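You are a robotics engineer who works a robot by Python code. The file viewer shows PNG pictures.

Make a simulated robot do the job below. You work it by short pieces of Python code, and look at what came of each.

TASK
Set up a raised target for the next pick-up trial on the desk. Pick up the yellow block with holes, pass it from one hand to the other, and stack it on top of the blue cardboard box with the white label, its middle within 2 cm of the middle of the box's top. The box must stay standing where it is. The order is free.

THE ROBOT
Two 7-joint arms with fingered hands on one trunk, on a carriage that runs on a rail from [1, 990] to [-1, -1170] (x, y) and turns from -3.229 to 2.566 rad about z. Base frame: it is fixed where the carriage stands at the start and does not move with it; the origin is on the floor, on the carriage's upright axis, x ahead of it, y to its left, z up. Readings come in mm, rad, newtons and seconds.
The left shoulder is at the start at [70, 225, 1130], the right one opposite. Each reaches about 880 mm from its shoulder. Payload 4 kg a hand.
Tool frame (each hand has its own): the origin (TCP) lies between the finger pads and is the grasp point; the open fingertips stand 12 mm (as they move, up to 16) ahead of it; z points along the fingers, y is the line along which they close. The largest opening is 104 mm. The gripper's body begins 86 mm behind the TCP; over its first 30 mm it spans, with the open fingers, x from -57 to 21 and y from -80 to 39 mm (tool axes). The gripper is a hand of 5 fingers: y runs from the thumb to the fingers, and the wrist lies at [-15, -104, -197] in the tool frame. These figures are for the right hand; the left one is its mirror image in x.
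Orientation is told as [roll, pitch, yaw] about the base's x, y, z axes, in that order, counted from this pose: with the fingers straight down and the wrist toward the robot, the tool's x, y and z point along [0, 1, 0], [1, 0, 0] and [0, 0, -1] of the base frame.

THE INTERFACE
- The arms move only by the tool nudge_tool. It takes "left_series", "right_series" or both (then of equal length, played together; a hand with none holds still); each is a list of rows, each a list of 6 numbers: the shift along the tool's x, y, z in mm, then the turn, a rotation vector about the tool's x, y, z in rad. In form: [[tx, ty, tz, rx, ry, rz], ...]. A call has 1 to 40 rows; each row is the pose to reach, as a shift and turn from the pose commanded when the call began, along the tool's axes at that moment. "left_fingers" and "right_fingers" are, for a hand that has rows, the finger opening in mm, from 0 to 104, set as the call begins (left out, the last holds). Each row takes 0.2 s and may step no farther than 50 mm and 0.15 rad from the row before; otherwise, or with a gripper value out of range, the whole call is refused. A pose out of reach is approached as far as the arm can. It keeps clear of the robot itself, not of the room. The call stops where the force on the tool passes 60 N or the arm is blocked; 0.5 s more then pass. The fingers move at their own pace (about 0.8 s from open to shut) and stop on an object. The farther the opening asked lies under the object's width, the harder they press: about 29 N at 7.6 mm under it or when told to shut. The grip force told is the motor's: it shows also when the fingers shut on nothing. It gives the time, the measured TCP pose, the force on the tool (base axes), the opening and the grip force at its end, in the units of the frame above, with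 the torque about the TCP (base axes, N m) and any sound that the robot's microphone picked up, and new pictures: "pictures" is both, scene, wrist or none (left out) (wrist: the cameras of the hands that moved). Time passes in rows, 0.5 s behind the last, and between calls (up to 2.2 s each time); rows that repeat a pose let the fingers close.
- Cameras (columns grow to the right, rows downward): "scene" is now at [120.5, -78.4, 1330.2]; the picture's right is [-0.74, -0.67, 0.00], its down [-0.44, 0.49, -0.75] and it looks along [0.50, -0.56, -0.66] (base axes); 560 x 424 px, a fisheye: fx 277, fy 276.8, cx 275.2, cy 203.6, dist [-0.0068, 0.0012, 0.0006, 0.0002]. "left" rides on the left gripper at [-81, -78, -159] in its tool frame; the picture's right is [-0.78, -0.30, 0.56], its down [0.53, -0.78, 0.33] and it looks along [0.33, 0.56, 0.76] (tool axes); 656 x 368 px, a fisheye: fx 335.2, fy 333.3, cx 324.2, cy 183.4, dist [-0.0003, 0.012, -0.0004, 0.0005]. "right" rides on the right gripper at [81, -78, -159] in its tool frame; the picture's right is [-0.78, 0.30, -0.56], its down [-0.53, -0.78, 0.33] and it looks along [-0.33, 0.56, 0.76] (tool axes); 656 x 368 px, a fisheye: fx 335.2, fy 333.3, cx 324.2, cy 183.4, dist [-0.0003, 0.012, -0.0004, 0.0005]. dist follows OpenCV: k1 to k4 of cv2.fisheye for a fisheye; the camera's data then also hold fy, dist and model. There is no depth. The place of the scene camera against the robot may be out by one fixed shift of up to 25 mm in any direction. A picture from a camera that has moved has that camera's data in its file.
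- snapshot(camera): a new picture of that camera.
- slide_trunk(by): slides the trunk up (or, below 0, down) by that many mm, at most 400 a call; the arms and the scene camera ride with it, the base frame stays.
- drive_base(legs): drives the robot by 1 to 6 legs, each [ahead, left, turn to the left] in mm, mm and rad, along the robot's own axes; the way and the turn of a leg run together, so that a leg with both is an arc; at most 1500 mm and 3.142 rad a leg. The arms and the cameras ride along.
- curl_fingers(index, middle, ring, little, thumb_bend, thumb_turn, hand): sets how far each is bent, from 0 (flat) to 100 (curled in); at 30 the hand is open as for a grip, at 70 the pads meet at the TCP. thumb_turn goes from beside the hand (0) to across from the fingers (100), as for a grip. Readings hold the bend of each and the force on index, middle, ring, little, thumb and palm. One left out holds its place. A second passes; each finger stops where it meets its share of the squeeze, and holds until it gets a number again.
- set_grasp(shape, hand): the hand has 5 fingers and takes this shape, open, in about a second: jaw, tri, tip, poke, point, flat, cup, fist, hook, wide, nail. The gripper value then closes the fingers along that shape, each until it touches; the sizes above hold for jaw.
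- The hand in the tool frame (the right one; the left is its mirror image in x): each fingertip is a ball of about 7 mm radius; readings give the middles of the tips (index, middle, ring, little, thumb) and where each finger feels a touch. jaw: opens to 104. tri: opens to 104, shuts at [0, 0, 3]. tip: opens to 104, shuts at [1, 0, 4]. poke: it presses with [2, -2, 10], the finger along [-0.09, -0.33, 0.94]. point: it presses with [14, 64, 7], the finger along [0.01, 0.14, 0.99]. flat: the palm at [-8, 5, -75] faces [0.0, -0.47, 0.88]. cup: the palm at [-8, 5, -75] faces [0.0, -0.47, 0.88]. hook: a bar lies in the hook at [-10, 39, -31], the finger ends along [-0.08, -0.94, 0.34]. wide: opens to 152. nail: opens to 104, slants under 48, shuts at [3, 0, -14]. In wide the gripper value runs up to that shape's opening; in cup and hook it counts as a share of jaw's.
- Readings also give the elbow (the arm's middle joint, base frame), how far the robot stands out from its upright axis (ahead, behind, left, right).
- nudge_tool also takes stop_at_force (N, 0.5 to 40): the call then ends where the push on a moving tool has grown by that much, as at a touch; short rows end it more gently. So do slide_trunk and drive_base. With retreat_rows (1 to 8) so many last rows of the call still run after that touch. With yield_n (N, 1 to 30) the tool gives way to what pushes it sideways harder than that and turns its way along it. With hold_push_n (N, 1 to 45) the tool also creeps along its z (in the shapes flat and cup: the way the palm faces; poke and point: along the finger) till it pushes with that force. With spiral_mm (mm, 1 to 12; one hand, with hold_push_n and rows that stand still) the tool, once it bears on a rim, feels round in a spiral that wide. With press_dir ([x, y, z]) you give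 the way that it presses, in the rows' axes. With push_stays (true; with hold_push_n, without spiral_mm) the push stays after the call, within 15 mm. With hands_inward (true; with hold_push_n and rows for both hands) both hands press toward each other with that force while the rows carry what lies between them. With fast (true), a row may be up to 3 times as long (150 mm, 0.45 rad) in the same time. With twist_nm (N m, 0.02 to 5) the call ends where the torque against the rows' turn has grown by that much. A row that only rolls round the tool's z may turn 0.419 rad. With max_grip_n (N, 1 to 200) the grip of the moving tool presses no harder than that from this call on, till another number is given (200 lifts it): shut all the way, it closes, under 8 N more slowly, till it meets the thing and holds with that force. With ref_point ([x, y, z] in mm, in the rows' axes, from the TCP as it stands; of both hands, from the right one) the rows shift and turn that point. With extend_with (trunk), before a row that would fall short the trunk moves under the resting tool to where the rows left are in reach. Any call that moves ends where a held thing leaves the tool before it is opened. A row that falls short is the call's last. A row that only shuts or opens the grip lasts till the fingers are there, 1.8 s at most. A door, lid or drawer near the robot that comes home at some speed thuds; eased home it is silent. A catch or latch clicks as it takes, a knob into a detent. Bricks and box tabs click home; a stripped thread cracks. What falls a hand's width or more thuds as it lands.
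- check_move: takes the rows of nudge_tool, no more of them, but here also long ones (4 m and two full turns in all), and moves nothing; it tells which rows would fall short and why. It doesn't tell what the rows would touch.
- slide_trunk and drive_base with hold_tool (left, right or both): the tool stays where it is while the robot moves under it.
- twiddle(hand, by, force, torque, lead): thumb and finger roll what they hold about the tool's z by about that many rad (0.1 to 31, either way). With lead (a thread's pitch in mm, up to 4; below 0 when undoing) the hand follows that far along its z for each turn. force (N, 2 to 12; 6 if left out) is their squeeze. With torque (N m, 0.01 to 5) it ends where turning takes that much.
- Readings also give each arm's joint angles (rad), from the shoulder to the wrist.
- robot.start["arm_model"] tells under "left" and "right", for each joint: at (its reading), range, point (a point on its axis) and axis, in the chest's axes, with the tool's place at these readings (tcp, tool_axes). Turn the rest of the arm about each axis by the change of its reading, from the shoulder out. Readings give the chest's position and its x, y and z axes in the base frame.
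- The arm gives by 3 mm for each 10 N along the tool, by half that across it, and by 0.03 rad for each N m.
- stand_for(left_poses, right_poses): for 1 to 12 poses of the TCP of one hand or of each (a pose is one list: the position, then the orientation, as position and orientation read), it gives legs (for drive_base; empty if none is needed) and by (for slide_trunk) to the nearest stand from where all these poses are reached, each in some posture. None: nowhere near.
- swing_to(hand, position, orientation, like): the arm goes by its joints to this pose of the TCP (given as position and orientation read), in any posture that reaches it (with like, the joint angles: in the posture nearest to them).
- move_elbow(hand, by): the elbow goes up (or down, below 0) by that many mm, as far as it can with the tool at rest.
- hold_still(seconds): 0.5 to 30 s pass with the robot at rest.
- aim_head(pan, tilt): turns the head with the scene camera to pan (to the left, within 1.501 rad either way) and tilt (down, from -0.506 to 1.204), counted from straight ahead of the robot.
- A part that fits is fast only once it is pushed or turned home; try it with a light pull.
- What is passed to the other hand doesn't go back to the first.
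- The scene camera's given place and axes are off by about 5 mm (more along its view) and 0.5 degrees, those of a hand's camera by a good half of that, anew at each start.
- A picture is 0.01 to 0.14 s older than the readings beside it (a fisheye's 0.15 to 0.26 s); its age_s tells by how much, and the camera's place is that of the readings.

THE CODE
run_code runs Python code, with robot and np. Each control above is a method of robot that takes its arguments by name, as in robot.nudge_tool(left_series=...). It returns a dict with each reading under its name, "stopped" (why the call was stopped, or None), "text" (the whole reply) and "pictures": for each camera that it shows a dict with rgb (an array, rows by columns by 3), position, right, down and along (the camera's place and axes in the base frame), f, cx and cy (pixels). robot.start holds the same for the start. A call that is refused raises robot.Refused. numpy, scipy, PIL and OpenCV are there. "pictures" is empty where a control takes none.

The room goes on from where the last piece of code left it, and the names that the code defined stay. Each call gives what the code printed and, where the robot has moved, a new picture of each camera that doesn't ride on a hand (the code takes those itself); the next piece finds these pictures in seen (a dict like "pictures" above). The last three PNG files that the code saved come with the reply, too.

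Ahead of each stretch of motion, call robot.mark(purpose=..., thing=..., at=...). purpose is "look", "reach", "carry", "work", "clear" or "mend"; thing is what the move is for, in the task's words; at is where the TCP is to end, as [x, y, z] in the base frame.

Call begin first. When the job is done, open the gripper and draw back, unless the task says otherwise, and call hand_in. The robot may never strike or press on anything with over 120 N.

Request:
begin()

```text
The code runs in /workdir/runs/start0.
t: 0.0
left_position: [570.8, -3.3, 1156.6]
left_orientation: [0.0, 0.0, 0.0]
left_force: [-0.6, -0.2, 0.3]
left_ft_torque: [0.03, 0.01, 0.01]
left_width: 103.9
left_grasp_force: 0.0
left_shape: jaw
left_bend: [30.0, 30.0, 30.0, 30.0, 30.0, 97.0]
left_finger forces: [0.1, 0.0, 0.1, 0.1, 0.0, 0.0]
left_fingertips: [[-5.8, 58.1, 3.0], [11.2, 59.2, 4.0], [28.3, 59.6, -0.1], [43.5, 57.2, -18.7], [-0.2, -59.7, 2.2]]
left_joint angles: [1.606, 0.138, -0.904, 1.538, 0.871, -2.011, 1.025]
left_elbow: [408.4, 257.1, 1152.6]
right_position: [401.1, -488.6, 976.0]
right_orientation: [0.0, 0.001, 0.0]
right_force: [0.6, -0.3, -0.6]
right_ft_torque: [0.0, -0.02, -0.05]
right_width: 103.6
right_grasp_force: 0.1
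right_shape: jaw
right_bend: [30.0, 30.0, 30.0, 30.0, 30.0, 97.0]
right_finger forces: [0.0, 0.0, 0.0, 0.0, 0.0, 0.1]
right_fingertips: [[5.9, 58.6, 3.2], [-11.4, 58.7, 4.2], [-27.6, 59.0, 0.1], [-42.6, 56.6, -19.0], [0.4, -59.1, 2.9]]
right_joint angles: [-0.021, 2.56, -0.745, 2.108, 0.51, 0.209, 1.737]
right_elbow: [92.0, -420.6, 1405.8]
trunk travel left (down, up): [-625.0, 315.0]
robot x, y, heading: [0.9, 0.2, 0.0]
stands out: [647.0, 228.0, 1211.0, 1390.0]
chest position: [-0.3, 0.7, 1130.0]
chest axes: [[1.0, 0.0, 0.0], [0.0, 1.0, 0.0], [0.0, 0.0, 1.0]]
head pan, tilt: [-0.84, 0.724]
at 0 s; pictures: scene
```

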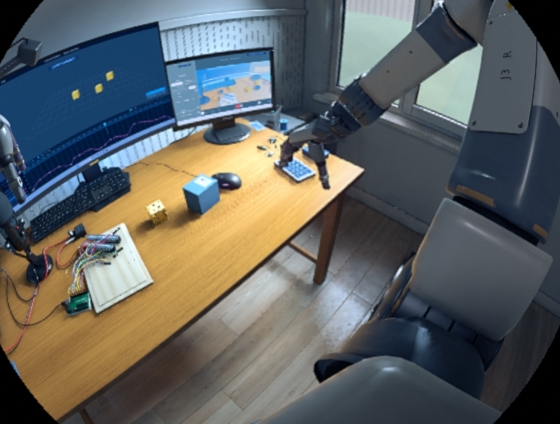

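```python
import json, cv2
from PIL import Image
st=robot.start
for k,v in st.items():
    if k not in('pictures','text'): print(k, v)
p=st['pictures']['scene']
print({k:v for k,v in p.items() if k!='rgb'})
def save(pic,name,crop=None,s=2):
    im=Image.fromarray(pic['rgb'] if isinstance(pic,dict) else pic)
    if crop: im=im.crop(crop)
    im=im.resize((int(im.width*s),int(im.height*s)),Image.BICUBIC); im.save(name)
save(p,'a.png',(120,140,280,260),6)
L=robot.snapshot(camera='left')['pictures']['left']; R=robot.snapshot(camera='right')['pictures']['right']
save(L,'l.png',None,1.6); save(R,'r.png',None,1.6)
print({k:v for k,v in L.items() if k!='rgb'});print({k:v for k,v in R.items() if k!='rgb'})
```

```text
stopped None
t 0.0
left_position [570.8, -3.3, 1156.6]
left_orientation [0.0, 0.0, 0.0]
left_force [-0.6, -0.2, 0.3]
left_ft_torque [0.03, 0.01, 0.01]
left_width 103.9
left_grasp_force 0.0
left_shape jaw
left_bend [30.0, 30.0, 30.0, 30.0, 30.0, 97.0]
left_finger forces [0.1, 0.0, 0.1, 0.1, 0.0, 0.0]
left_fingertips [[-5.8, 58.1, 3.0], [11.2, 59.2, 4.0], [28.3, 59.6, -0.1], [43.5, 57.2, -18.7], [-0.2, -59.7, 2.2]]
left_joint angles [1.606, 0.138, -0.904, 1.538, 0.871, -2.011, 1.025]
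left_elbow [408.4, 257.1, 1152.6]
right_position [401.1, -488.6, 976.0]
right_orientation [0.0, 0.001, 0.0]
right_force [0.6, -0.3, -0.6]
right_ft_torque [0.0, -0.02, -0.05]
right_width 103.6
right_grasp_force 0.1
right_shape jaw
right_bend [30.0, 30.0, 30.0, 30.0, 30.0, 97.0]
right_finger forces [0.0, 0.0, 0.0, 0.0, 0.0, 0.1]
right_fingertips [[5.9, 58.6, 3.2], [-11.4, 58.7, 4.2], [-27.6, 59.0, 0.1], [-42.6, 56.6, -19.0], [0.4, -59.1, 2.9]]
right_joint angles [-0.021, 2.56, -0.745, 2.108, 0.51, 0.209, 1.737]
right_elbow [92.0, -420.6, 1405.8]
trunk travel left (down, up) [-625.0, 315.0]
robot x, y, heading [0.9, 0.2, 0.0]
stands out [647.0, 228.0, 1211.0, 1390.0]
chest position [-0.3, 0.7, 1130.0]
chest axes [[1.0, 0.0, 0.0], [0.0, 1.0, 0.0], [0.0, 0.0, 1.0]]
head pan, tilt [-0.84, 0.724]
arm_model {'left': {'at': [1.60535, 0.13736, -0.90443, 1.53729, 0.87092, -2.0101, 1.02486], 'range': [[-1.15192, 2.96706], [-0.40143, 2.56563], [-2.56563, 2.56563], [0.03491, 2.51327], [-2.86234, 2.86234], [-2.00713, 2.00713], [-3.00197, 3.00197]], 'point': [[70.0, 155.0, 0.0], [70.0, 225.0, 0.0], [171.0, 238.9, 3.5], [408.3, 256.0, 24.1], [440.2, 180.0, 88.1], [466.2, 11.7, 223.5], [499.3, 11.7, 179.6]], 'axis': [[0.0, -1.0, 0.0], [-0.0346, 0.0, 0.9994], [-0.99, -0.1369, -0.0343], [0.1118, -0.6124, -0.7826], [-0.1193, 0.7736, -0.6223], [-0.6826, -0.5191, -0.5144], [-0.6018, -0.0001, 0.7986]], 'slides': [False, False, False, False, False, False, False], 'tcp': [570.7, -3.3, 26.3], 'tool_axes': [[0.0001, 1.0, 0.0002], [1.0, -0.0001, 0.0], [0.0, 0.0002, -1.0]]}, 'right': {'at': [-0.02025, 2.55987, -0.74526, 2.10836, 0.50929, 0.20944, 1.73643], 'range': [[-1.15192, 2.96706], [-0.40143, 2.56563], [-2.56563, 2.56563], [0.03491, 2.51327], [-2.86234, 2.86234], [-2.00713, 2.00713], [-3.00197,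 3.00197]], 'point': [[70.0, -155.0, 0.0], [70.0, -225.0, 0.0], [71.7, -281.1, 85.2], [90.3, -423.1, 276.3], [161.1, -459.4, 208.8], [295.1, -504.1, 43.3], [328.2, -504.1, -0.6]], 'axis': [[0.0, -1.0, 0.0], [-0.9998, 0.0, 0.0203], [0.017, -0.5494, 0.8354], [0.6862, 0.6141, 0.3899], [0.6159, -0.2054, -0.7606], [0.7878, 0.1646, 0.5936], [0.6018, -0.0004, -0.7986]], 'slides': [False, False, False, False, False, False, False], 'tcp': [399.6, -489.2, -154.0], 'tool_axes': [[0.0004, 1.0, -0.0001], [1.0, -0.0004, 0.0], [0.0, -0.0001, -1.0]]}}
{'position': array([ 120.5,  -78.4, 1330.2]), 'right': array([-0.744 , -0.6682,  0.    ]), 'down': array([-0.4426,  0.4928, -0.7492]), 'along': array([ 0.5006, -0.5574, -0.6624]), 'f': 277.0, 'cx': 275.2, 'cy': 203.6, 'fy': 276.8, 'dist': array([-0.0068,  0.0012,  0.0006,  0.0002]), 'model': 'fisheye', 'age_s': 0.176}
{'position': array([ 492.7,  -84.9, 1316. ]), 'right': array([-0.2965, -0.7765, -0.556 ]), 'down': array([-0.7771,  0.5346, -0.3321]), 'along': array([ 0.5552,  0.3335, -0.7619]), 'f': 335.2, 'cx': 324.2, 'cy': 183.4, 'fy': 333.3, 'dist': array([-0.0003,  0.012 , -0.0004,  0.0005]), 'model': 'fisheye', 'age_s': 0.174}
{'position': array([ 322.1, -407.9, 1134.5]), 'right': array([ 0.2958, -0.7763,  0.5567]), 'down': array([-0.7762, -0.535 , -0.3336]), 'along': array([ 0.5568, -0.3334, -0.7608]), 'f': 335.2, 'cx': 324.2, 'cy': 183.4, 'fy': 333.3, 'dist': array([-0.0003,  0.012 , -0.0004,  0.0005]), 'model': 'fisheye', 'age_s': 0.213}
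at 0 s; pictures: a.png, l.png, r.png
```

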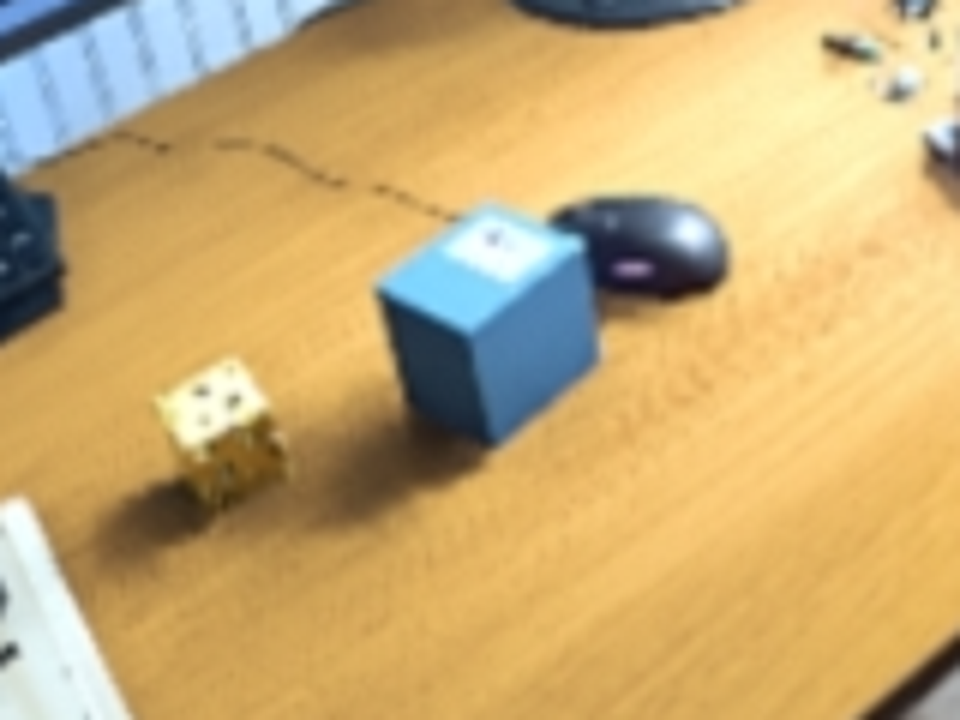

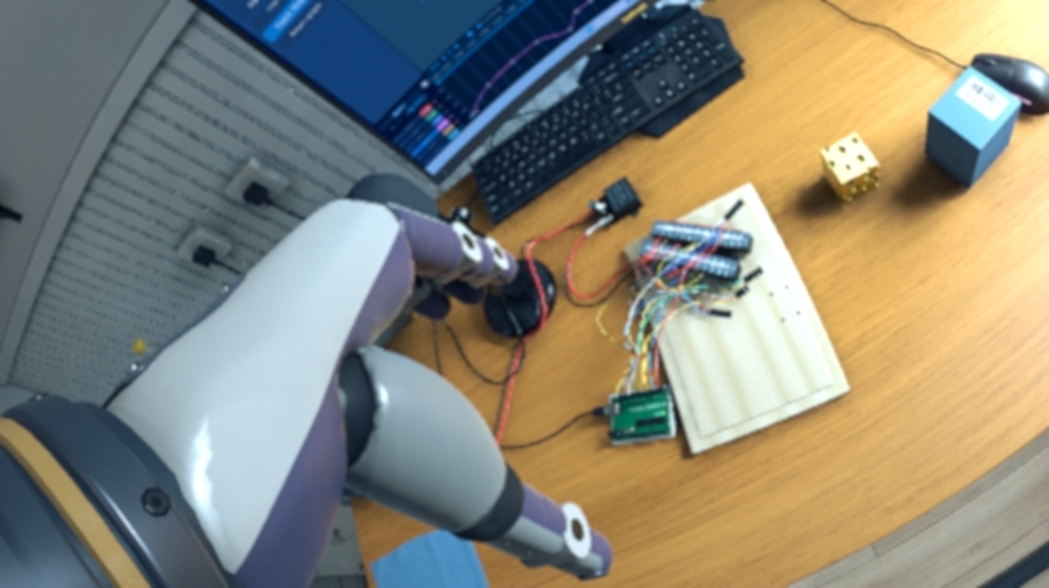

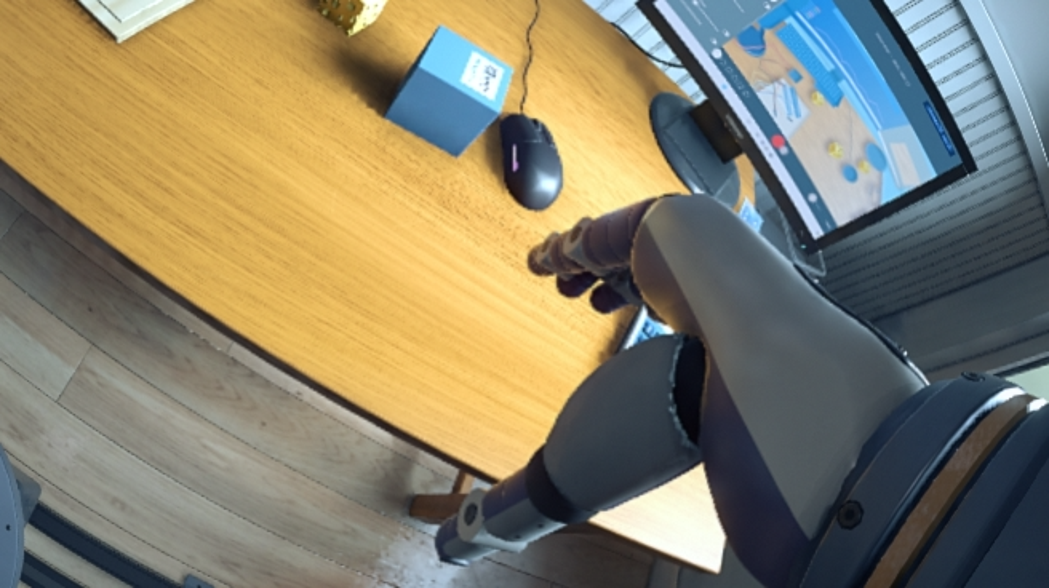

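```python
S0=p; L0=L; R0=R
def grid(pic,name,crop,s):
    im=Image.fromarray(pic['rgb']).crop(crop); im=im.resize((int(im.width*s),int(im.height*s)),Image.BICUBIC)
    a=np.array(im).copy()
    for x in range((crop[0]//10+1)*10,crop[2],10):
        X=int((x-crop[0]+0.5)*s); cv2.line(a,(X,0),(X,8),(255,0,0),1); cv2.putText(a,str(x),(X-12,20),0,0.35,(255,0,0),1)
    for y in range((crop[1]//10+1)*10,crop[3],10):
        Y=int((y-crop[1]+0.5)*s); cv2.line(a,(0,Y),(8,Y),(255,0,0),1); cv2.putText(a,str(y),(10,Y+4),0,0.35,(255,0,0),1)
    Image.fromarray(a).save(name)
grid(S0,'a.png',(135,165,235,235),10)
grid(L0,'l.png',(500,30,650,135),7)
grid(R0,'r.png',(190,0,340,105),7)
```

```text
at 0 s; pictures: a.png, l.png, r.png
```

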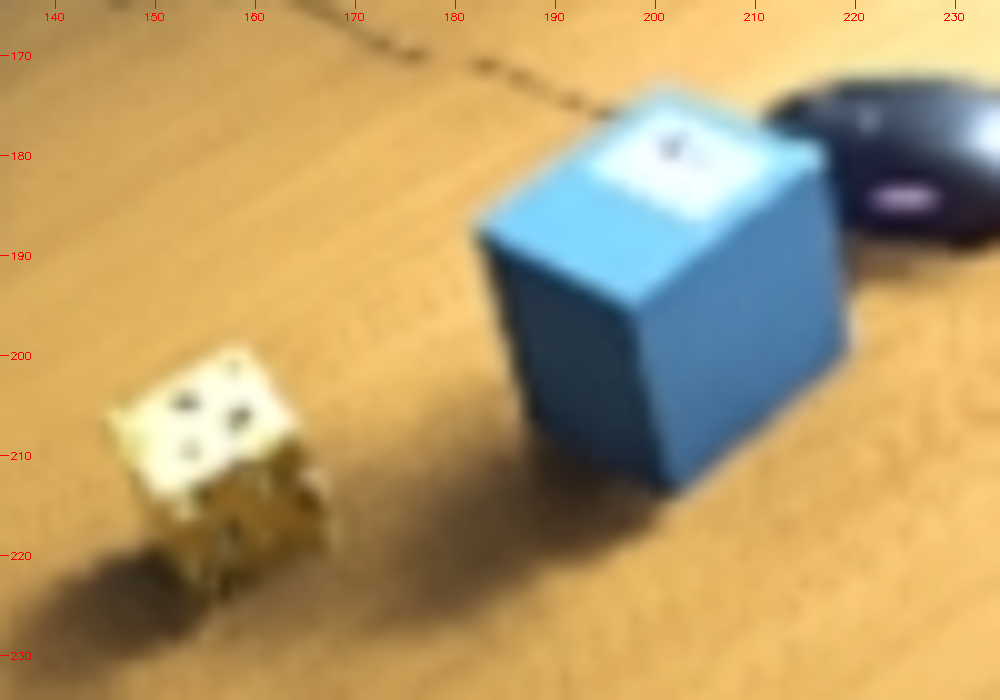

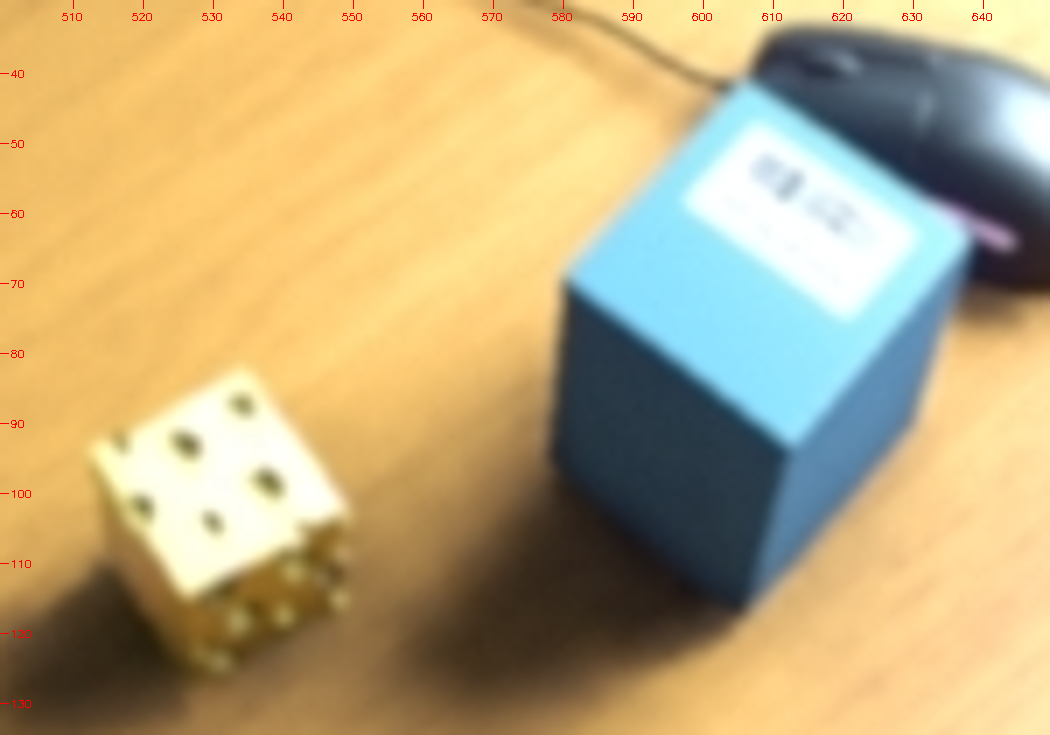

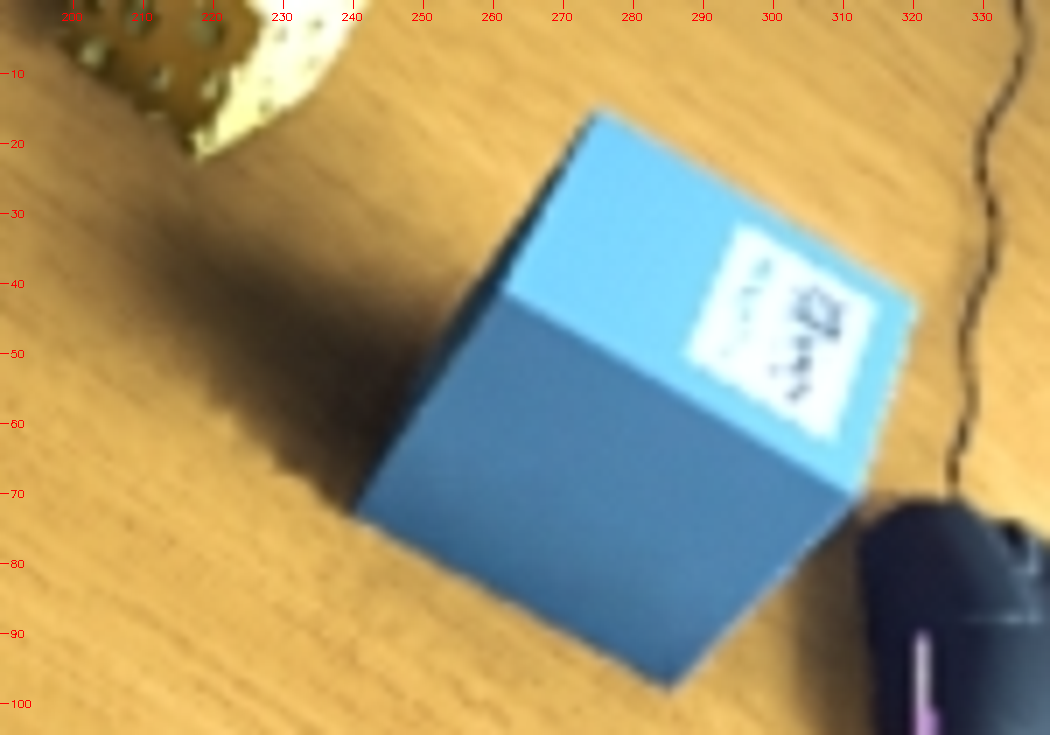

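```python
from scipy.spatial.transform import Rotation as Rot
from scipy.optimize import least_squares
def ray(pic,u,v):
    x=(u-pic['cx'])/pic['f']; y=(v-pic['cy'])/pic['fy']; td=np.hypot(x,y); k=pic['dist']; t=td
    for _ in range(20):
        t-= (t*(1+k[0]*t**2+k[1]*t**4+k[2]*t**6+k[3]*t**8)-td)/(1+3*k[0]*t**2+5*k[1]*t**4+7*k[2]*t**6+9*k[3]*t**8)
    d=np.sin(t)*(x*np.array(pic['right'])+y*np.array(pic['down']))/max(td,1e-9)+np.cos(t)*np.array(pic['along'])
    return np.array(pic['position'],float),d/np.linalg.norm(d)
def proj(pic,P):
    d=np.array(P,float)-pic['position']; x,y,z=d@pic['right'],d@pic['down'],d@pic['along']
    r=np.hypot(x,y); t=np.arctan2(r,z); k=pic['dist']; td=t*(1+k[0]*t**2+k[1]*t**4+k[2]*t**6+k[3]*t**8)
    return np.array([pic['cx']+pic['f']*td*x/r, pic['cy']+pic['fy']*td*y/r])
def tri(obs):
    A=np.zeros((3,3));b=np.zeros(3);rs=[]
    for pic,u,v in obs:
        o,d=ray(pic,u,v);M=np.eye(3)-np.outer(d,d);A+=M;b+=M@o;rs.append((o,M))
    P=np.linalg.solve(A,b); return P,[round(float(np.linalg.norm(M@(P-o))),1) for o,M in rs]
def onz(pic,u,v,z):
    o,d=ray(pic,u,v); return o+d*(z-o[2])/d[2]
def g(crop,s,X,Y): return (crop[0]+X/s-0.5, crop[1]+Y/s-0.5)
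s_=lambda X,Y:(S0,)+g((135,165),10,X,Y); l_=lambda X,Y:(L0,)+g((500,30),7,X,Y); r_=lambda X,Y:(R0,)+g((190,0),7,X,Y)
pts={'top near-left':[s_(637,308),l_(792,449),r_(503,291)],'top far-left':[s_(474,229),l_(565,278),r_(598,105)],
'top far-right':[s_(670,87),l_(742,76),r_(920,301)],'top near-right':[s_(828,152),l_(977,236),r_(859,497)],
'bot near-left':[s_(678,497),l_(747,612),r_(352,513)],'bot near-right':[s_(851,352),l_(914,428),r_(670,692)]}
for k,o in pts.items():
    print(k,[np.round(x,1) for x in tri(o)],'LR',[np.round(x,1) for x in tri(o[1:])])
pts2={'t near-left':[s_(160,502),l_(188,598)],'t far-left':[s_(104,412),l_(90,449)],'t far-right':[s_(243,343),l_(245,367)],'t near-right':[s_(301,437),l_(352,511)],'b near-right':[s_(336,545),l_(347,606),r_(198,162)],'b near-left':[s_(205,606),l_(207,680)]}
for k,o in pts2.items(): print(k,[np.round(x,1) for x in tri(o)])
```

```text
top near-left [array([ 677. , -375.9,  836.6]), array([4.9, 2.9, 3. ])] LR [array([ 675.4, -378.1,  835.6]), array([1.3, 1.3])]
top far-left [array([ 744.1, -363.7,  838.2]), array([6. , 3.4, 3.4])] LR [array([ 742.1, -366.4,  837.4]), array([1.1, 1.1])]
top far-right [array([ 758.2, -446.6,  838.3]), array([4.3, 2.1, 2.5])] LR [array([ 757. , -448.6,  837.2]), array([0.3, 0.3])]
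top near-right [array([ 687.7, -456.7,  840.5]), array([5.1, 2.4, 3.3])] LR [array([ 686.5, -459.1,  838.5]), array([0.7, 0.7])]
bot near-left [array([ 677.5, -375.7,  762. ]), array([5.4, 2.7, 3.1])] LR [array([ 676. , -378.1,  760.8]), array([0.5, 0.5])]
bot near-right [array([ 689.3, -455.1,  761.7]), array([5.8, 2.9, 3.8])] LR [array([ 688.2, -457.9,  759.3]), array([1.4, 1.4])]
t near-left [array([ 738.3, -237.2,  821.2]), array([2.9, 2.9])]
t far-left [array([ 783.6, -242.5,  825.1]), array([3.1, 3.1])]
t far-right [array([ 778.4, -289.3,  824. ]), array([2., 2.])]
t near-right [array([ 733.3, -283.9,  818.7]), array([3.5, 3.5])]
b near-right [array([ 745.8, -290.7,  757.8]), array([6.8, 4.1, 3.4])]
b near-left [array([ 737.9, -239. ,  778.8]), array([4., 4.])]
at 0 s; pictures: none, as the robot has not moved
```

```python
def corner(c,yaw,dims,z0,sx,sy,top):
    Rz=Rot.from_euler('z',yaw).as_matrix()
    return np.array([c[0],c[1],z0])+Rz@np.array([sx*dims[0]/2,sy*dims[1]/2,dims[2]*top])
nm={'near-left':(-1,1),'far-left':(1,1),'far-right':(1,-1),'near-right':(-1,-1)}
def shifted(pic,d,rv=(0,0,0)):
    q=dict(pic); q['position']=pic['position']+np.array(d); M=Rot.from_rotvec(rv).as_matrix()
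    for k in('right','down','along'): q[k]=M@pic[k]
    return q
def unpack(x): return dict(z0=x[0],bc=x[1:3],by=x[3],bd=x[4:7],cc=x[7:9],cy=x[9],cd=x[10:13],sS=x[13:16],rS=x[16:19],sL=x[19:22],rL=x[22:25],sR=x[25:28],rR=x[28:31])
def res(x):
    m=unpack(x); cams={id(S0):shifted(S0,m['sS'],m['rS']),id(L0):shifted(L0,m['sL'],m['rL']),id(R0):shifted(R0,m['sR'],m['rR'])}
    r=[]
    for k,o in pts.items():
        a,b=k.split(); P=corner(m['bc'],m['by'],m['bd'],m['z0'],*nm[b],a=='top')
        for pic,u,v in o: r+=list((proj(cams[id(pic)],P)-[u,v])/0.5)
    for k,o in pts2.items():
        a,b=k.split(); P=corner(m['cc'],m['cy'],m['cd'],m['z0'],*nm[b],a=='t')
        for pic,u,v in o: r+=list((proj(cams[id(pic)],P)-[u,v])/(0.7 if a=='t' else 1.5))
    r+=list(m['sS']/12)+list(m['rS']/0.006)+list(m['sL']/2.5)+list(m['rL']/0.004)+list(m['sR']/2.5)+list(m['rR']/0.004)
    return np.array(r)
x0=np.r_[760,715,-413,0.17,68,82,77,760,-265,-0.1,45,45,45,np.zeros(18)]
sol=least_squares(res,x0,loss='soft_l1'); M0=unpack(sol.x)
for k,v in M0.items(): print(k,np.round(v,3))
print(np.round(sol.fun,1))
def overlay(pic,boxes,name,crop,s,extra=()):
    im=Image.fromarray(pic['rgb']).crop(crop); im=im.resize((int(im.width*s),int(im.height*s)),Image.BICUBIC); a=np.array(im).copy()
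    T=lambda P:tuple(int(round(t)) for t in (proj(pic,P)-crop[:2]+0.5)*s)
    for C in boxes:
        for i in range(8):
            for b in(1,2,4):
                if i&b==0: cv2.line(a,T(C[i]),T(C[i|b]),(255,0,0),1)
    for P in extra: cv2.circle(a,T(P),4,(0,255,0),1)
    Image.fromarray(a).save(name)
def cs(c,yaw,d,z0): return [corner(c,yaw,d,z0,(i&1)*2-1,(i>>1&1)*2-1,i>>2) for i in range(8)]
bx=[cs(M0['bc'],M0['by'],M0['bd'],M0['z0']),cs(M0['cc'],M0['cy'],M0['cd'],M0['z0'])]
overlay(shifted(S0,M0['sS'],M0['rS']),bx,'a.png',(135,165,235,235),10)
overlay(shifted(L0,M0['sL'],M0['rL']),bx,'l.png',(500,30,650,135),7)
overlay(shifted(R0,M0['sR'],M0['rR']),bx,'r.png',(180,0,330,105),7)
```

```text
z0 759.217
bc [ 716.28  -413.293]
by 0.162
bd [69.03  82.622 76.5  ]
cc [ 769.875 -273.335]
cy -0.133
cd [50.113 47.793 44.723]
sS [ 1.908 -8.099 -7.212]
rS [-0.002  0.002 -0.001]
sL [ 0.611 -0.086  0.481]
rL [-0.001  0.     0.001]
sR [-0.701  0.381 -0.204]
rR [-0.001  0.001  0.   ]
[-0.6 -0.5  0.3 -0.8 -0.3 -0.9  0.3 -0.6 -0.5 -0.7  0.3  0.4 -1.   0.1
  0.3  1.9 -0.3  0.2 -0.5  0.9 -1.8  0.3 -0.2 -0.1  0.3  0.8  0.3  1.7
 -0.4  0.5  1.1 -0.4  1.  -1.9  1.5  0.   0.1 -0.   0.2 -0.1  0.4  0.2
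 -0.2 -0.2 -0.   0.5  0.  -0.1  0.2 -0.9 -0.2  0.3  0.3 -0.4  0.4  0.
 -0.1 -0.5 -0.1  0.2 -0.8  0.6  0.2 -0.7 -0.6 -0.3  0.4 -0.1  0.2 -0.
  0.2 -0.1  0.1  0.2 -0.3  0.2 -0.1 -0.1  0.3  0. ]
at 0 s; pictures: a.png, l.png, r.png
```

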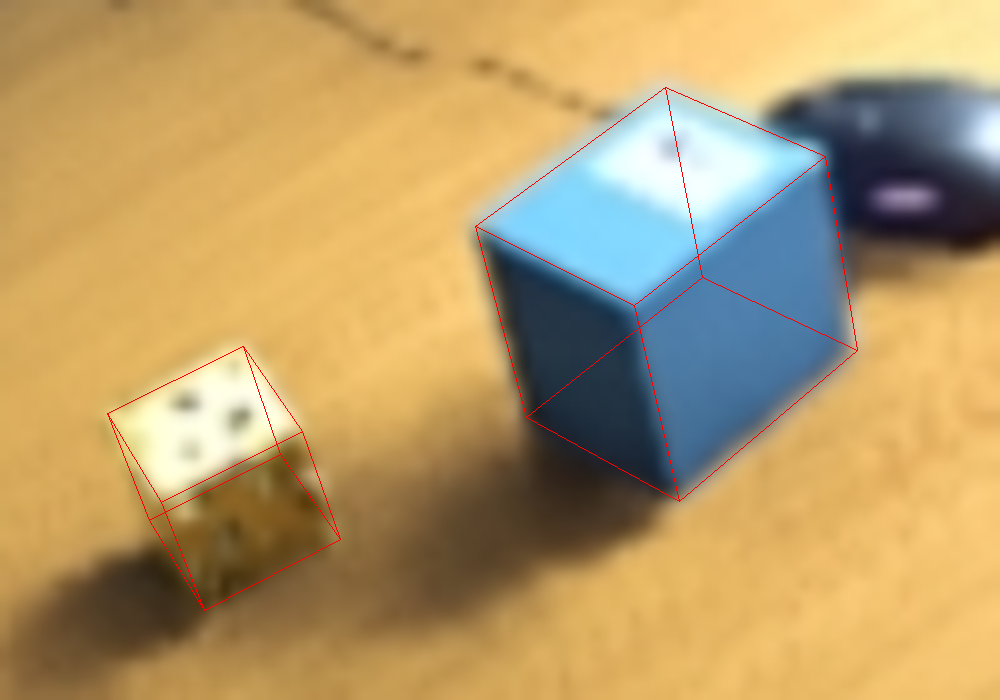

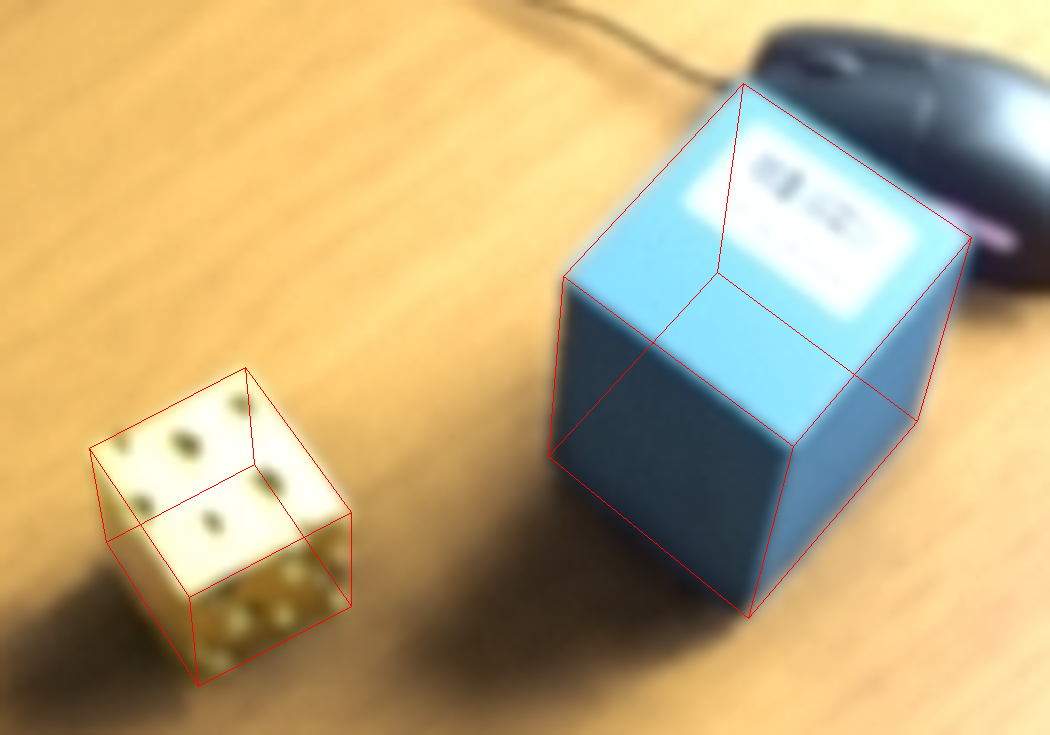

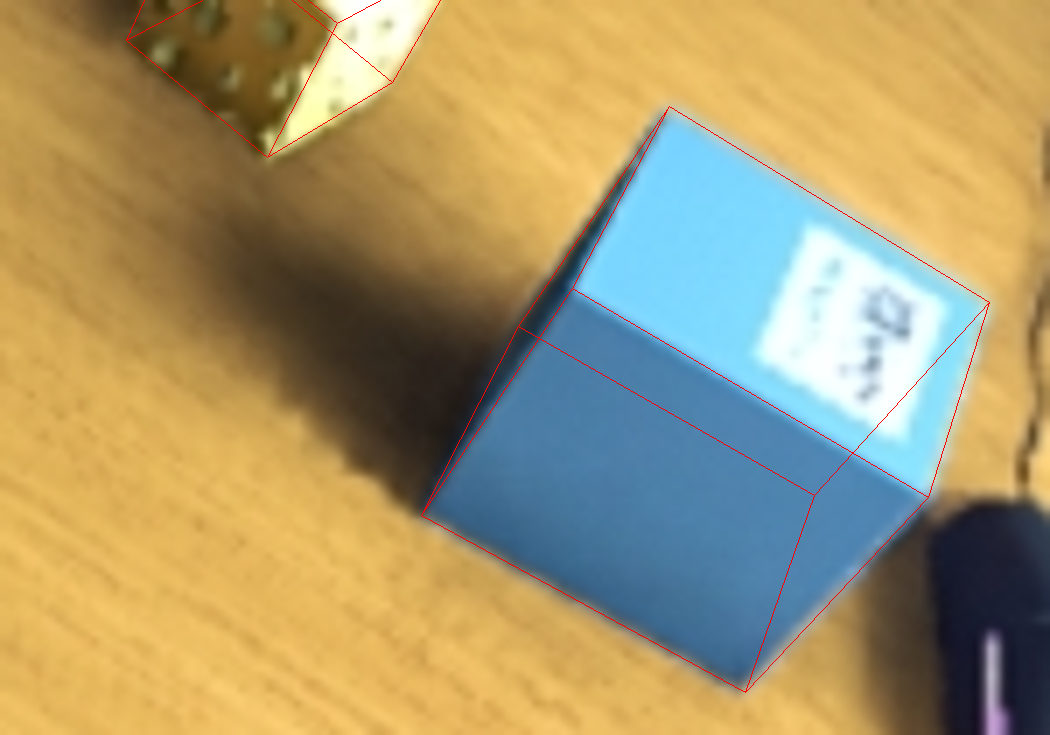

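```python
Sc=shifted(S0,M0['sS'],M0['rS'])
for n,(u,v) in dict(edge1=(200,317),edge2=(100,392),corner=(365,171),lamp=(38,268),mon2=(228,135),kb=(130,190),calc=(295,170),board=(152,283),board2=(124,224)).items(): print(n,np.round(onz(Sc,u,v,759)))
print('monitor corner',tri([(Sc,173,128),(R0,690/1.6,0)]))
AM=st['arm_model']
R0m=np.array([[0,1,0],[1,0,0],[0,0,-1.]]).T
def ori2R(o): return Rot.from_euler('xyz',o).as_matrix()@R0m
def R2ori(Rm): return Rot.from_matrix(Rm@R0m.T).as_euler('xyz')
def fk(h,q,full=False):
    m=AM[h]; Rm=np.eye(3); t=np.zeros(3); P=[];A=[]
    for i in range(7):
        a=np.array(m['axis'][i]);a=a/np.linalg.norm(a);p0=np.array(m['point'][i])
        P.append(Rm@p0+t);A.append(Rm@a)
        Ri=Rot.from_rotvec(a*(q[i]-m['at'][i])).as_matrix()
        t=t+Rm@(p0-Ri@p0); Rm=Rm@Ri
    pos=Rm@np.array(m['tcp'])+t; Rt=Rm@np.array(m['tool_axes']).T
    return (pos,Rt,np.array(P),np.array(A)) if full else (pos,Rt)
lim=np.array(AM['left']['range'])
def ik(h,pos,Rt,q0,it=80,center=0.0):
    q=np.array(q0,float); mid=lim.mean(1); half=(lim[:,1]-lim[:,0])/2
    for k in range(it):
        p_,R_,P,A=fk(h,q,True)
        e=np.r_[(pos-p_)/300,Rot.from_matrix(Rt@R_.T).as_rotvec()]
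        J=np.vstack([np.cross(A,p_-P).T/300,A.T])
        Ji=J.T@np.linalg.inv(J@J.T+1e-3*np.eye(6))
        dq=Ji@e
        if center and k<it-8: dq+=(np.eye(7)-np.linalg.pinv(J)@J)@(-center*((q-mid)/half)**3/half)
        n=np.abs(dq).max()
        if n>0.3: dq*=0.3/n
        q=np.clip(q+dq,lim[:,0],lim[:,1])
        if not center and np.linalg.norm(e)<1e-4: break
    p_,R_,P,A=fk(h,q,True)
    return q,np.linalg.norm(pos-p_),np.linalg.norm(Rot.from_matrix(Rt@R_.T).as_rotvec()),P[3]
np.set_printoptions(precision=2,suppress=True,linewidth=170)
pick=np.array([770,-273,789.]); Rpick=ori2R([0,0,-0.133])
place=np.array([716,-413,868.]); Rplace=ori2R([0,0,0.16])
rng=np.random.default_rng(0)
for by in(-330,-400,-460):
  ch=np.array([0,by,1130.])
  for h,P_,R_ in(('left',pick,Rpick),('right',place,Rplace)):
    for c in (0,0.5):
        print(by,h,c,*ik(h,P_-ch,R_,AM[h]['at'],center=c))
print(robot.stand_for(left_poses=[list(pick)+[0,0,-0.133]],right_poses=[list(place)+[0,0,0.16]])['text'])
```

```text
edge1 [ 416. -166.  759.]
edge2 [421. 131. 759.]
corner [ 421. -923.  759.]
lamp [894. 161. 759.]
mon2 [1011. -765.  759.]
kb [ 985. -266.  759.]
calc [ 616. -745.  759.]
board [ 575. -132.  759.]
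board2 [ 834. -173.  759.]
monitor corner (array([1126.45239036, -581.22941736,  869.99653943]), [34.0, 34.0])
-330 left 0 [ 1.18  0.09 -1.11  0.73  0.7  -0.96  0.52] 0.0002336388631050764 5.085070584331173e-07 [ 387.39  238.65 -122.73]
-330 left 0.5 [ 1.19  0.1  -1.16  0.73  0.73 -0.95  0.54] 2.382173337059642e-13 1.3192728928112548e-16 [ 388.96  240.83 -118.34]
-330 right 0 [-1.15  2.57  0.91  1.37  1.33 -0.66  1.12] 169.70113857991097 0.28336053878273976 [ 343.29 -396.92  108.4 ]
-330 right 0.5 [-1.15  2.57  0.91  1.37  1.33 -0.66  1.12] 169.58314907284813 0.2835743486848694 [ 343.29 -396.94  108.37]
-400 left 0 [ 1.14  0.24 -1.06  0.84  0.75 -0.96  0.44] 7.281340994064485e-05 1.743888865287191e-07 [ 377.77  290.43 -130.34]
-400 left 0.5 [ 1.15  0.25 -1.1   0.84  0.77 -0.95  0.45] 1.4210854715202004e-14 3.2840999895597493e-16 [ 378.89  292.41 -126.62]
-400 right 0 [-1.15  2.57  0.99  1.38  1.25 -0.74  1.25] 233.25960545022065 0.38705573544822197 [ 343.22 -396.21  109.69]
-400 right 0.5 [-1.15  2.57  0.98  1.38  1.25 -0.74  1.26] 233.00157169188083 0.38772101467107517 [ 343.23 -396.25  109.61]
-460 left 0 [ 1.12  0.35 -1.02  0.87  0.81 -0.95  0.33] 0.00018138955812769915 4.489635758198079e-07 [ 367.37  325.44 -132.17]
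-460 left 0.5 [ 1.13  0.35 -1.04  0.87  0.82 -0.94  0.34] 0.0 2.160146241638946e-16 [ 367.82  326.45 -130.39]
-460 right 0 [-1.15  2.57  1.04  1.39  1.2  -0.81  1.36] 290.07745938088806 0.47888388349339034 [ 343.14 -395.75  110.61]
-460 right 0.5 [-1.15  2.57  1.03  1.39  1.2  -0.81  1.36] 289.6138153878638 0.4804027224180763 [ 343.15 -395.82  110.46]
legs: [[-0.4, -301.2, 0.0]]
by: -100.0
at 0 s; pictures: scene
```

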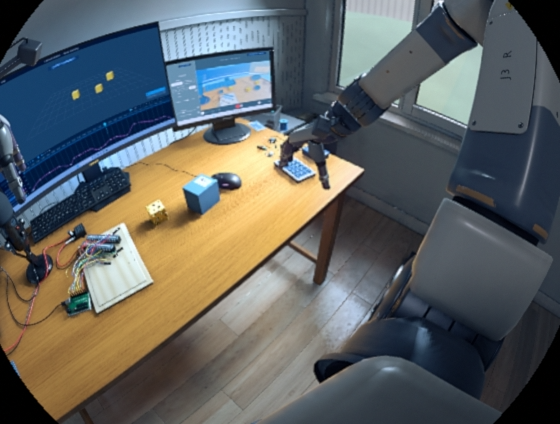

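```python
import time
ch=np.array([0,-390,1130.])
qLp=ik('left',pick-ch,Rpick,[1.15,0.25,-1.1,0.84,0.77,-0.95,0.45],center=0.5); print(qLp)
qRp=ik('right',place-ch,Rplace,[1.15,0.25,-1.1,0.84,0.77,-0.95,0.45],center=0.5); print(qRp)
Ma=np.array([[0,1,0],[1,0,0],[0,0,-1.]]).T   # columns: xR,yR,zR in left tool axes
Mb=np.array([[0,-1,0],[-1,0,0],[0,0,-1.]]).T
def hand_R(roll,yaw,pitch):
    base=Rot.from_euler('x',-np.pi/2).as_matrix()@R0m
    return Rot.from_euler('z',yaw).as_matrix()@Rot.from_euler('x',pitch).as_matrix()@Rot.from_euler('y',roll).as_matrix()@base
def track(h,p0,Ra,p1,Rb,q,n=6,center=0.3):
    rv=Rot.from_matrix(Rb@Ra.T).as_rotvec(); tr=0
    for s in np.linspace(0,1,n+1)[1:]:
        q2,e1,e2,el=ik(h,p0+(p1-p0)*s,Rot.from_rotvec(rv*s).as_matrix()@Ra,q,it=16,center=center); tr+=np.abs(q2-q); q=q2
    return q,e1,e2,el,tr
t0=time.time()
for H in([520,0,-110],):
  H=np.array(H,float)
  for opt,Mx in(('a',Ma),('b',Mb)):
    for roll in(-1.57,-1.2,-0.8,-0.4,0,0.4,0.8,1.2,1.57):
        RL=hand_R(roll,0,0); RR=RL@Mx
        a=track('left',pick-ch,Rpick,H,RL,qLp[0]); b=track('right',place-ch,Rplace,H,RR,qRp[0])
        print(opt,roll,'yL',RL[:,1],'yR',RR[:,1],'\n   L',a[0],round(a[1]),a[3].round(),a[4].sum().round(1),'\n   R',b[0],round(b[1]),b[3].round(),b[4].sum().round(1))
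print(time.time()-t0)
```

```text
(array([ 1.16,  0.23, -1.11,  0.83,  0.77, -0.95,  0.46]), np.float64(2.8563464471519893e-13), np.float64(2.940289667119553e-16), array([ 380.59,  285.85, -125.77]))
(array([ 1.3 ,  0.24, -1.29,  1.15,  0.8 , -1.17,  0.78]), np.float64(2.2737367544323206e-13), np.float64(6.158984832815581e-16), array([ 394.23, -285.84,  -84.67]))
a -1.57 yL [0. 0. 1.] yR [ 1.  0. -0.] 
   L [ 0.44  0.11 -0.21  1.49  2.35 -1.21 -1.42] 0 [ 231.  257. -298.] 8.6 
   R [ 0.49  0.65 -0.65  2.08  0.97 -0.41  1.49] 0 [ 215. -420. -239.] 4.7
a -1.2 yL [0.36 0.   0.93] yR [ 0.93  0.   -0.36] 
   L [ 0.33  0.14 -0.22  1.65  2.26 -0.95 -1.06] 0 [ 199.  267. -312.] 7.8 
   R [ 0.59  0.67 -0.66  2.12  0.99 -0.68  1.88] 0 [ 236. -427. -218.] 4.8
a -0.8 yL [0.7  0.   0.72] yR [ 0.72  0.   -0.7 ] 
   L [ 0.28  0.25 -0.3   1.83  2.09 -0.63 -0.55] 0 [ 179.  303. -313.] 6.8 
   R [ 0.79  0.72 -0.76  2.08  1.21 -0.87  2.18] 0 [ 268. -439. -176.] 4.8
a -0.4 yL [0.92 0.   0.39] yR [ 0.39  0.   -0.92] 
   L [ 0.38  0.53 -0.55  1.98  1.72 -0.27  0.3 ] 0 [ 196.  389. -271.] 5.3 
   R [ 0.98  0.74 -0.89  1.98  1.51 -1.01  2.37] 0 [ 294. -443. -135.] 4.8
a 0 yL [1. 0. 0.] yR [ 0.  0. -1.] 
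   L [ 0.43  0.58 -0.56  2.08  1.02 -0.48  1.38] 0 [ 207.  402. -257.] 5.0 
   R [ 1.12  0.72 -0.99  1.82  1.83 -1.13  2.5 ] 0 [ 316. -436. -105.] 5.1
a 0.4 yL [ 0.92  0.   -0.39] yR [-0.39  0.   -0.92] 
   L [ 0.55  0.62 -0.59  2.12  1.01 -0.76  1.84] 0 [ 233.  412. -233.] 5.3 
   R [ 1.21  0.67 -1.07  1.65  2.11 -1.28  2.64] 0 [ 333. -422.  -90.] 5.6
a 0.8 yL [ 0.7   0.   -0.72] yR [-0.72  0.   -0.7 ] 
   L [ 0.74  0.67 -0.69  2.08  1.21 -0.95  2.16] 0 [ 267.  426. -192.] 5.3 
   R [ 1.22  0.6  -1.1   1.47  2.33 -1.42  2.8 ] 0 [ 346. -402.  -92.] 6.8
a 1.2 yL [ 0.36  0.   -0.93] yR [-0.93  0.   -0.36] 
   L [ 0.93  0.7  -0.81  1.97  1.5  -1.08  2.38] 0 [ 295.  432. -151.] 5.4 
   R [ 1.19  0.53 -1.11  1.32  2.53 -1.54  3.  ] 0 [ 354. -383. -103.] 9.7
a 1.57 yL [ 0.  0. -1.] yR [-1.  0. -0.] 
   L [ 1.06  0.68 -0.91  1.82  1.78 -1.19  2.52] 0 [ 315.  428. -122.] 5.8 
   R [ 1.28  0.53 -1.35  1.22 -0.26  1.55 -0.02] 0 [ 361. -380.  -83.] 7.1
b -1.57 yL [0. 0. 1.] yR [-1. -0.  0.] 
   L [ 0.44  0.11 -0.21  1.49  2.35 -1.21 -1.42] 0 [ 231.  257. -298.] 8.6 
   R [ 1.28  0.53 -1.35  1.22 -0.26  1.55 -0.02] 0 [ 361. -380.  -83.] 7.1
b -1.2 yL [0.36 0.   0.93] yR [-0.93 -0.    0.36] 
   L [ 0.33  0.14 -0.22  1.65  2.26 -0.95 -1.06] 0 [ 199.  267. -312.] 7.8 
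   R [ 1.22  0.51 -1.36  1.19 -0.07  1.55  0.21] 0 [ 358. -375. -101.] 6.9
b -0.8 yL [0.7  0.   0.72] yR [-0.72 -0.    0.7 ] 
   L [ 0.28  0.25 -0.3   1.83  2.09 -0.63 -0.55] 0 [ 179.  303. -313.] 6.8 
   R [ 1.15  0.53 -1.38  1.23  0.13  1.47  0.45] 0 [ 348. -381. -119.] 6.8
b -0.4 yL [0.92 0.   0.39] yR [-0.39 -0.    0.92] 
   L [ 0.38  0.53 -0.55  1.98  1.72 -0.27  0.3 ] 0 [ 196.  389. -271.] 5.3 
   R [ 1.1   0.59 -1.42  1.33  0.34  1.31  0.65] 0 [ 334. -397. -130.] 6.9
b 0 yL [1. 0. 0.] yR [ 0. -0.  1.] 
   L [ 0.43  0.58 -0.56  2.08  1.02 -0.48  1.38] 0 [ 207.  402. -257.] 5.0 
   R [ 1.07  0.66 -1.47  1.49  0.56  1.11  0.8 ] 0 [ 317. -418. -133.] 6.7
b 0.4 yL [ 0.92  0.   -0.39] yR [ 0.39 -0.    0.92] 
   L [ 0.55  0.62 -0.59  2.12  1.01 -0.76  1.84] 0 [ 233.  412. -233.] 5.3 
   R [ 1.04  0.74 -1.47  1.66  0.79  0.87  0.92] 0 [ 298. -440. -133.] 6.2
b 0.8 yL [ 0.7   0.   -0.72] yR [ 0.72 -0.    0.7 ] 
   L [ 0.74  0.67 -0.69  2.08  1.21 -0.95  2.16] 0 [ 267.  426. -192.] 5.3 
   R [ 0.95  0.81 -1.37  1.84  1.    0.57  1.01] 0 [ 275. -457. -141.] 5.8
b 1.2 yL [ 0.36  0.   -0.93] yR [ 0.93 -0.    0.36] 
   L [ 0.93  0.7  -0.81  1.97  1.5  -1.08  2.38] 0 [ 295.  432. -151.] 5.4 
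   R [ 0.69  0.79 -1.01  1.99  1.26  0.11  0.99] 0 [ 239. -455. -186.] 4.6
b 1.57 yL [ 0.  0. -1.] yR [ 1. -0.  0.] 
   L [ 1.06  0.68 -0.91  1.82  1.78 -1.19  2.52] 0 [ 315.  428. -122.] 5.8 
   R [ 0.49  0.65 -0.65  2.08  0.97 -0.4   1.48] 0 [ 215. -420. -239.] 4.7
2.4312973022460938
at 0 s; pictures: none, as the robot has not moved
```

```python
robot.mark(purpose='reach',thing='yellow block with holes',at=[770,-273,789])
r=robot.drive_base(legs=[[0,-390,0]]); print(r['text'])
S1a=r['pictures']['scene']
robot.mark(purpose='look',thing='yellow block with holes and blue cardboard box',at=list(r['left_position']))
r=robot.aim_head(pan=0.0,tilt=0.68); print(r['text'])
S1=r['pictures']['scene']
L1=robot.snapshot(camera='left')['pictures']['left']; R1=robot.snapshot(camera='right')['pictures']['right']
overlay(S1,bx,'a.png',(0,0,560,424),2); overlay(L1,bx,'l.png',(0,0,656,368),1.6); overlay(R1,bx,'r.png',(0,0,656,368),1.6)
```

```text
t: 2.9
left_position: [570.4, -395.1, 1156.1]
left_orientation: [0.002, 0.0, 0.0]
left_force: [0.1, 0.3, -0.8]
left_ft_torque: [0.01, -0.02, 0.02]
left_width: 103.9
left_grasp_force: 0.1
left_shape: jaw
left_bend: [30.0, 30.0, 30.0, 30.0, 30.0, 97.0]
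left_finger forces: [0.1, 0.1, 0.0, 0.0, 0.0, 0.0]
left_fingertips: [[-5.8, 58.1, 3.0], [11.2, 59.2, 4.0], [28.3, 59.6, -0.1], [43.5, 57.2, -18.7], [-0.2, -59.7, 2.2]]
left_joint angles: [1.606, 0.138, -0.904, 1.538, 0.871, -2.011, 1.025]
left_elbow: [406.6, -135.0, 1153.2]
right_position: [400.0, -881.9, 975.6]
right_orientation: [0.0, 0.001, 0.0]
right_force: [-1.0, 0.6, 0.1]
right_ft_torque: [0.03, -0.02, 0.0]
right_width: 103.6
right_grasp_force: 0.0
right_shape: jaw
right_bend: [30.0, 30.0, 30.0, 30.0, 30.0, 97.0]
right_finger forces: [0.0, 0.0, 0.1, 0.0, 0.1, 0.1]
right_fingertips: [[5.9, 58.6, 3.2], [-11.4, 58.7, 4.2], [-27.6, 59.0, 0.1], [-42.6, 56.6, -19.0], [0.4, -59.1, 2.9]]
right_joint angles: [-0.021, 2.56, -0.745, 2.108, 0.51, 0.209, 1.737]
right_elbow: [90.4, -814.5, 1407.9]
trunk travel left (down, up): [-625.0, 315.0]
robot x, y, heading: [-0.3, -388.1, 0.002]
stands out: [647.0, 228.0, 1602.0, 999.0]
chest position: [0.2, -392.2, 1130.9]
chest axes: [[1.0, -0.0001, 0.0], [0.0001, 1.0, 0.0009], [0.0, -0.0009, 1.0]]
head pan, tilt: [-0.84, 0.724]
t: 4.4
left_position: [571.3, -393.5, 1155.6]
left_orientation: [0.0, 0.0, 0.0]
left_force: [0.5, -0.1, 1.1]
left_ft_torque: [0.02, -0.02, -0.01]
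left_width: 103.9
left_grasp_force: 0.1
left_shape: jaw
left_bend: [30.0, 30.0, 30.0, 30.0, 30.0, 97.0]
left_finger forces: [0.1, 0.0, 0.0, 0.0, 0.1, 0.1]
left_fingertips: [[-5.8, 58.1, 3.0], [11.2, 59.2, 4.0], [28.3, 59.6, -0.1], [43.5, 57.2, -18.7], [-0.2, -59.7, 2.2]]
left_joint angles: [1.606, 0.138, -0.904, 1.538, 0.871, -2.011, 1.025]
left_elbow: [406.6, -135.0, 1153.2]
right_position: [399.9, -880.0, 975.8]
right_orientation: [0.0, 0.001, 0.0]
right_force: [-0.1, 0.3, 0.0]
right_ft_torque: [-0.02, 0.05, -0.01]
right_width: 103.6
right_grasp_force: 0.1
right_shape: jaw
right_bend: [30.0, 30.0, 30.0, 30.0, 30.0, 97.0]
right_finger forces: [0.1, 0.0, 0.0, 0.1, 0.0, 0.0]
right_fingertips: [[5.9, 58.6, 3.2], [-11.4, 58.7, 4.2], [-27.6, 59.0, 0.1], [-42.6, 56.6, -19.0], [0.4, -59.1, 2.9]]
right_joint angles: [-0.021, 2.56, -0.745, 2.108, 0.51, 0.209, 1.737]
right_elbow: [90.4, -814.5, 1407.9]
trunk travel left (down, up): [-625.0, 315.0]
robot x, y, heading: [-0.3, -388.3, 0.002]
stands out: [647.0, 228.0, 1602.0, 999.0]
chest position: [0.4, -390.2, 1129.7]
chest axes: [[1.0, 0.0, 0.0], [0.0, 1.0, 0.0], [0.0, 0.0, 1.0]]
head pan, tilt: [-0.002, 0.681]
at 4 s; pictures: scene, a.png, l.png, r.png
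```

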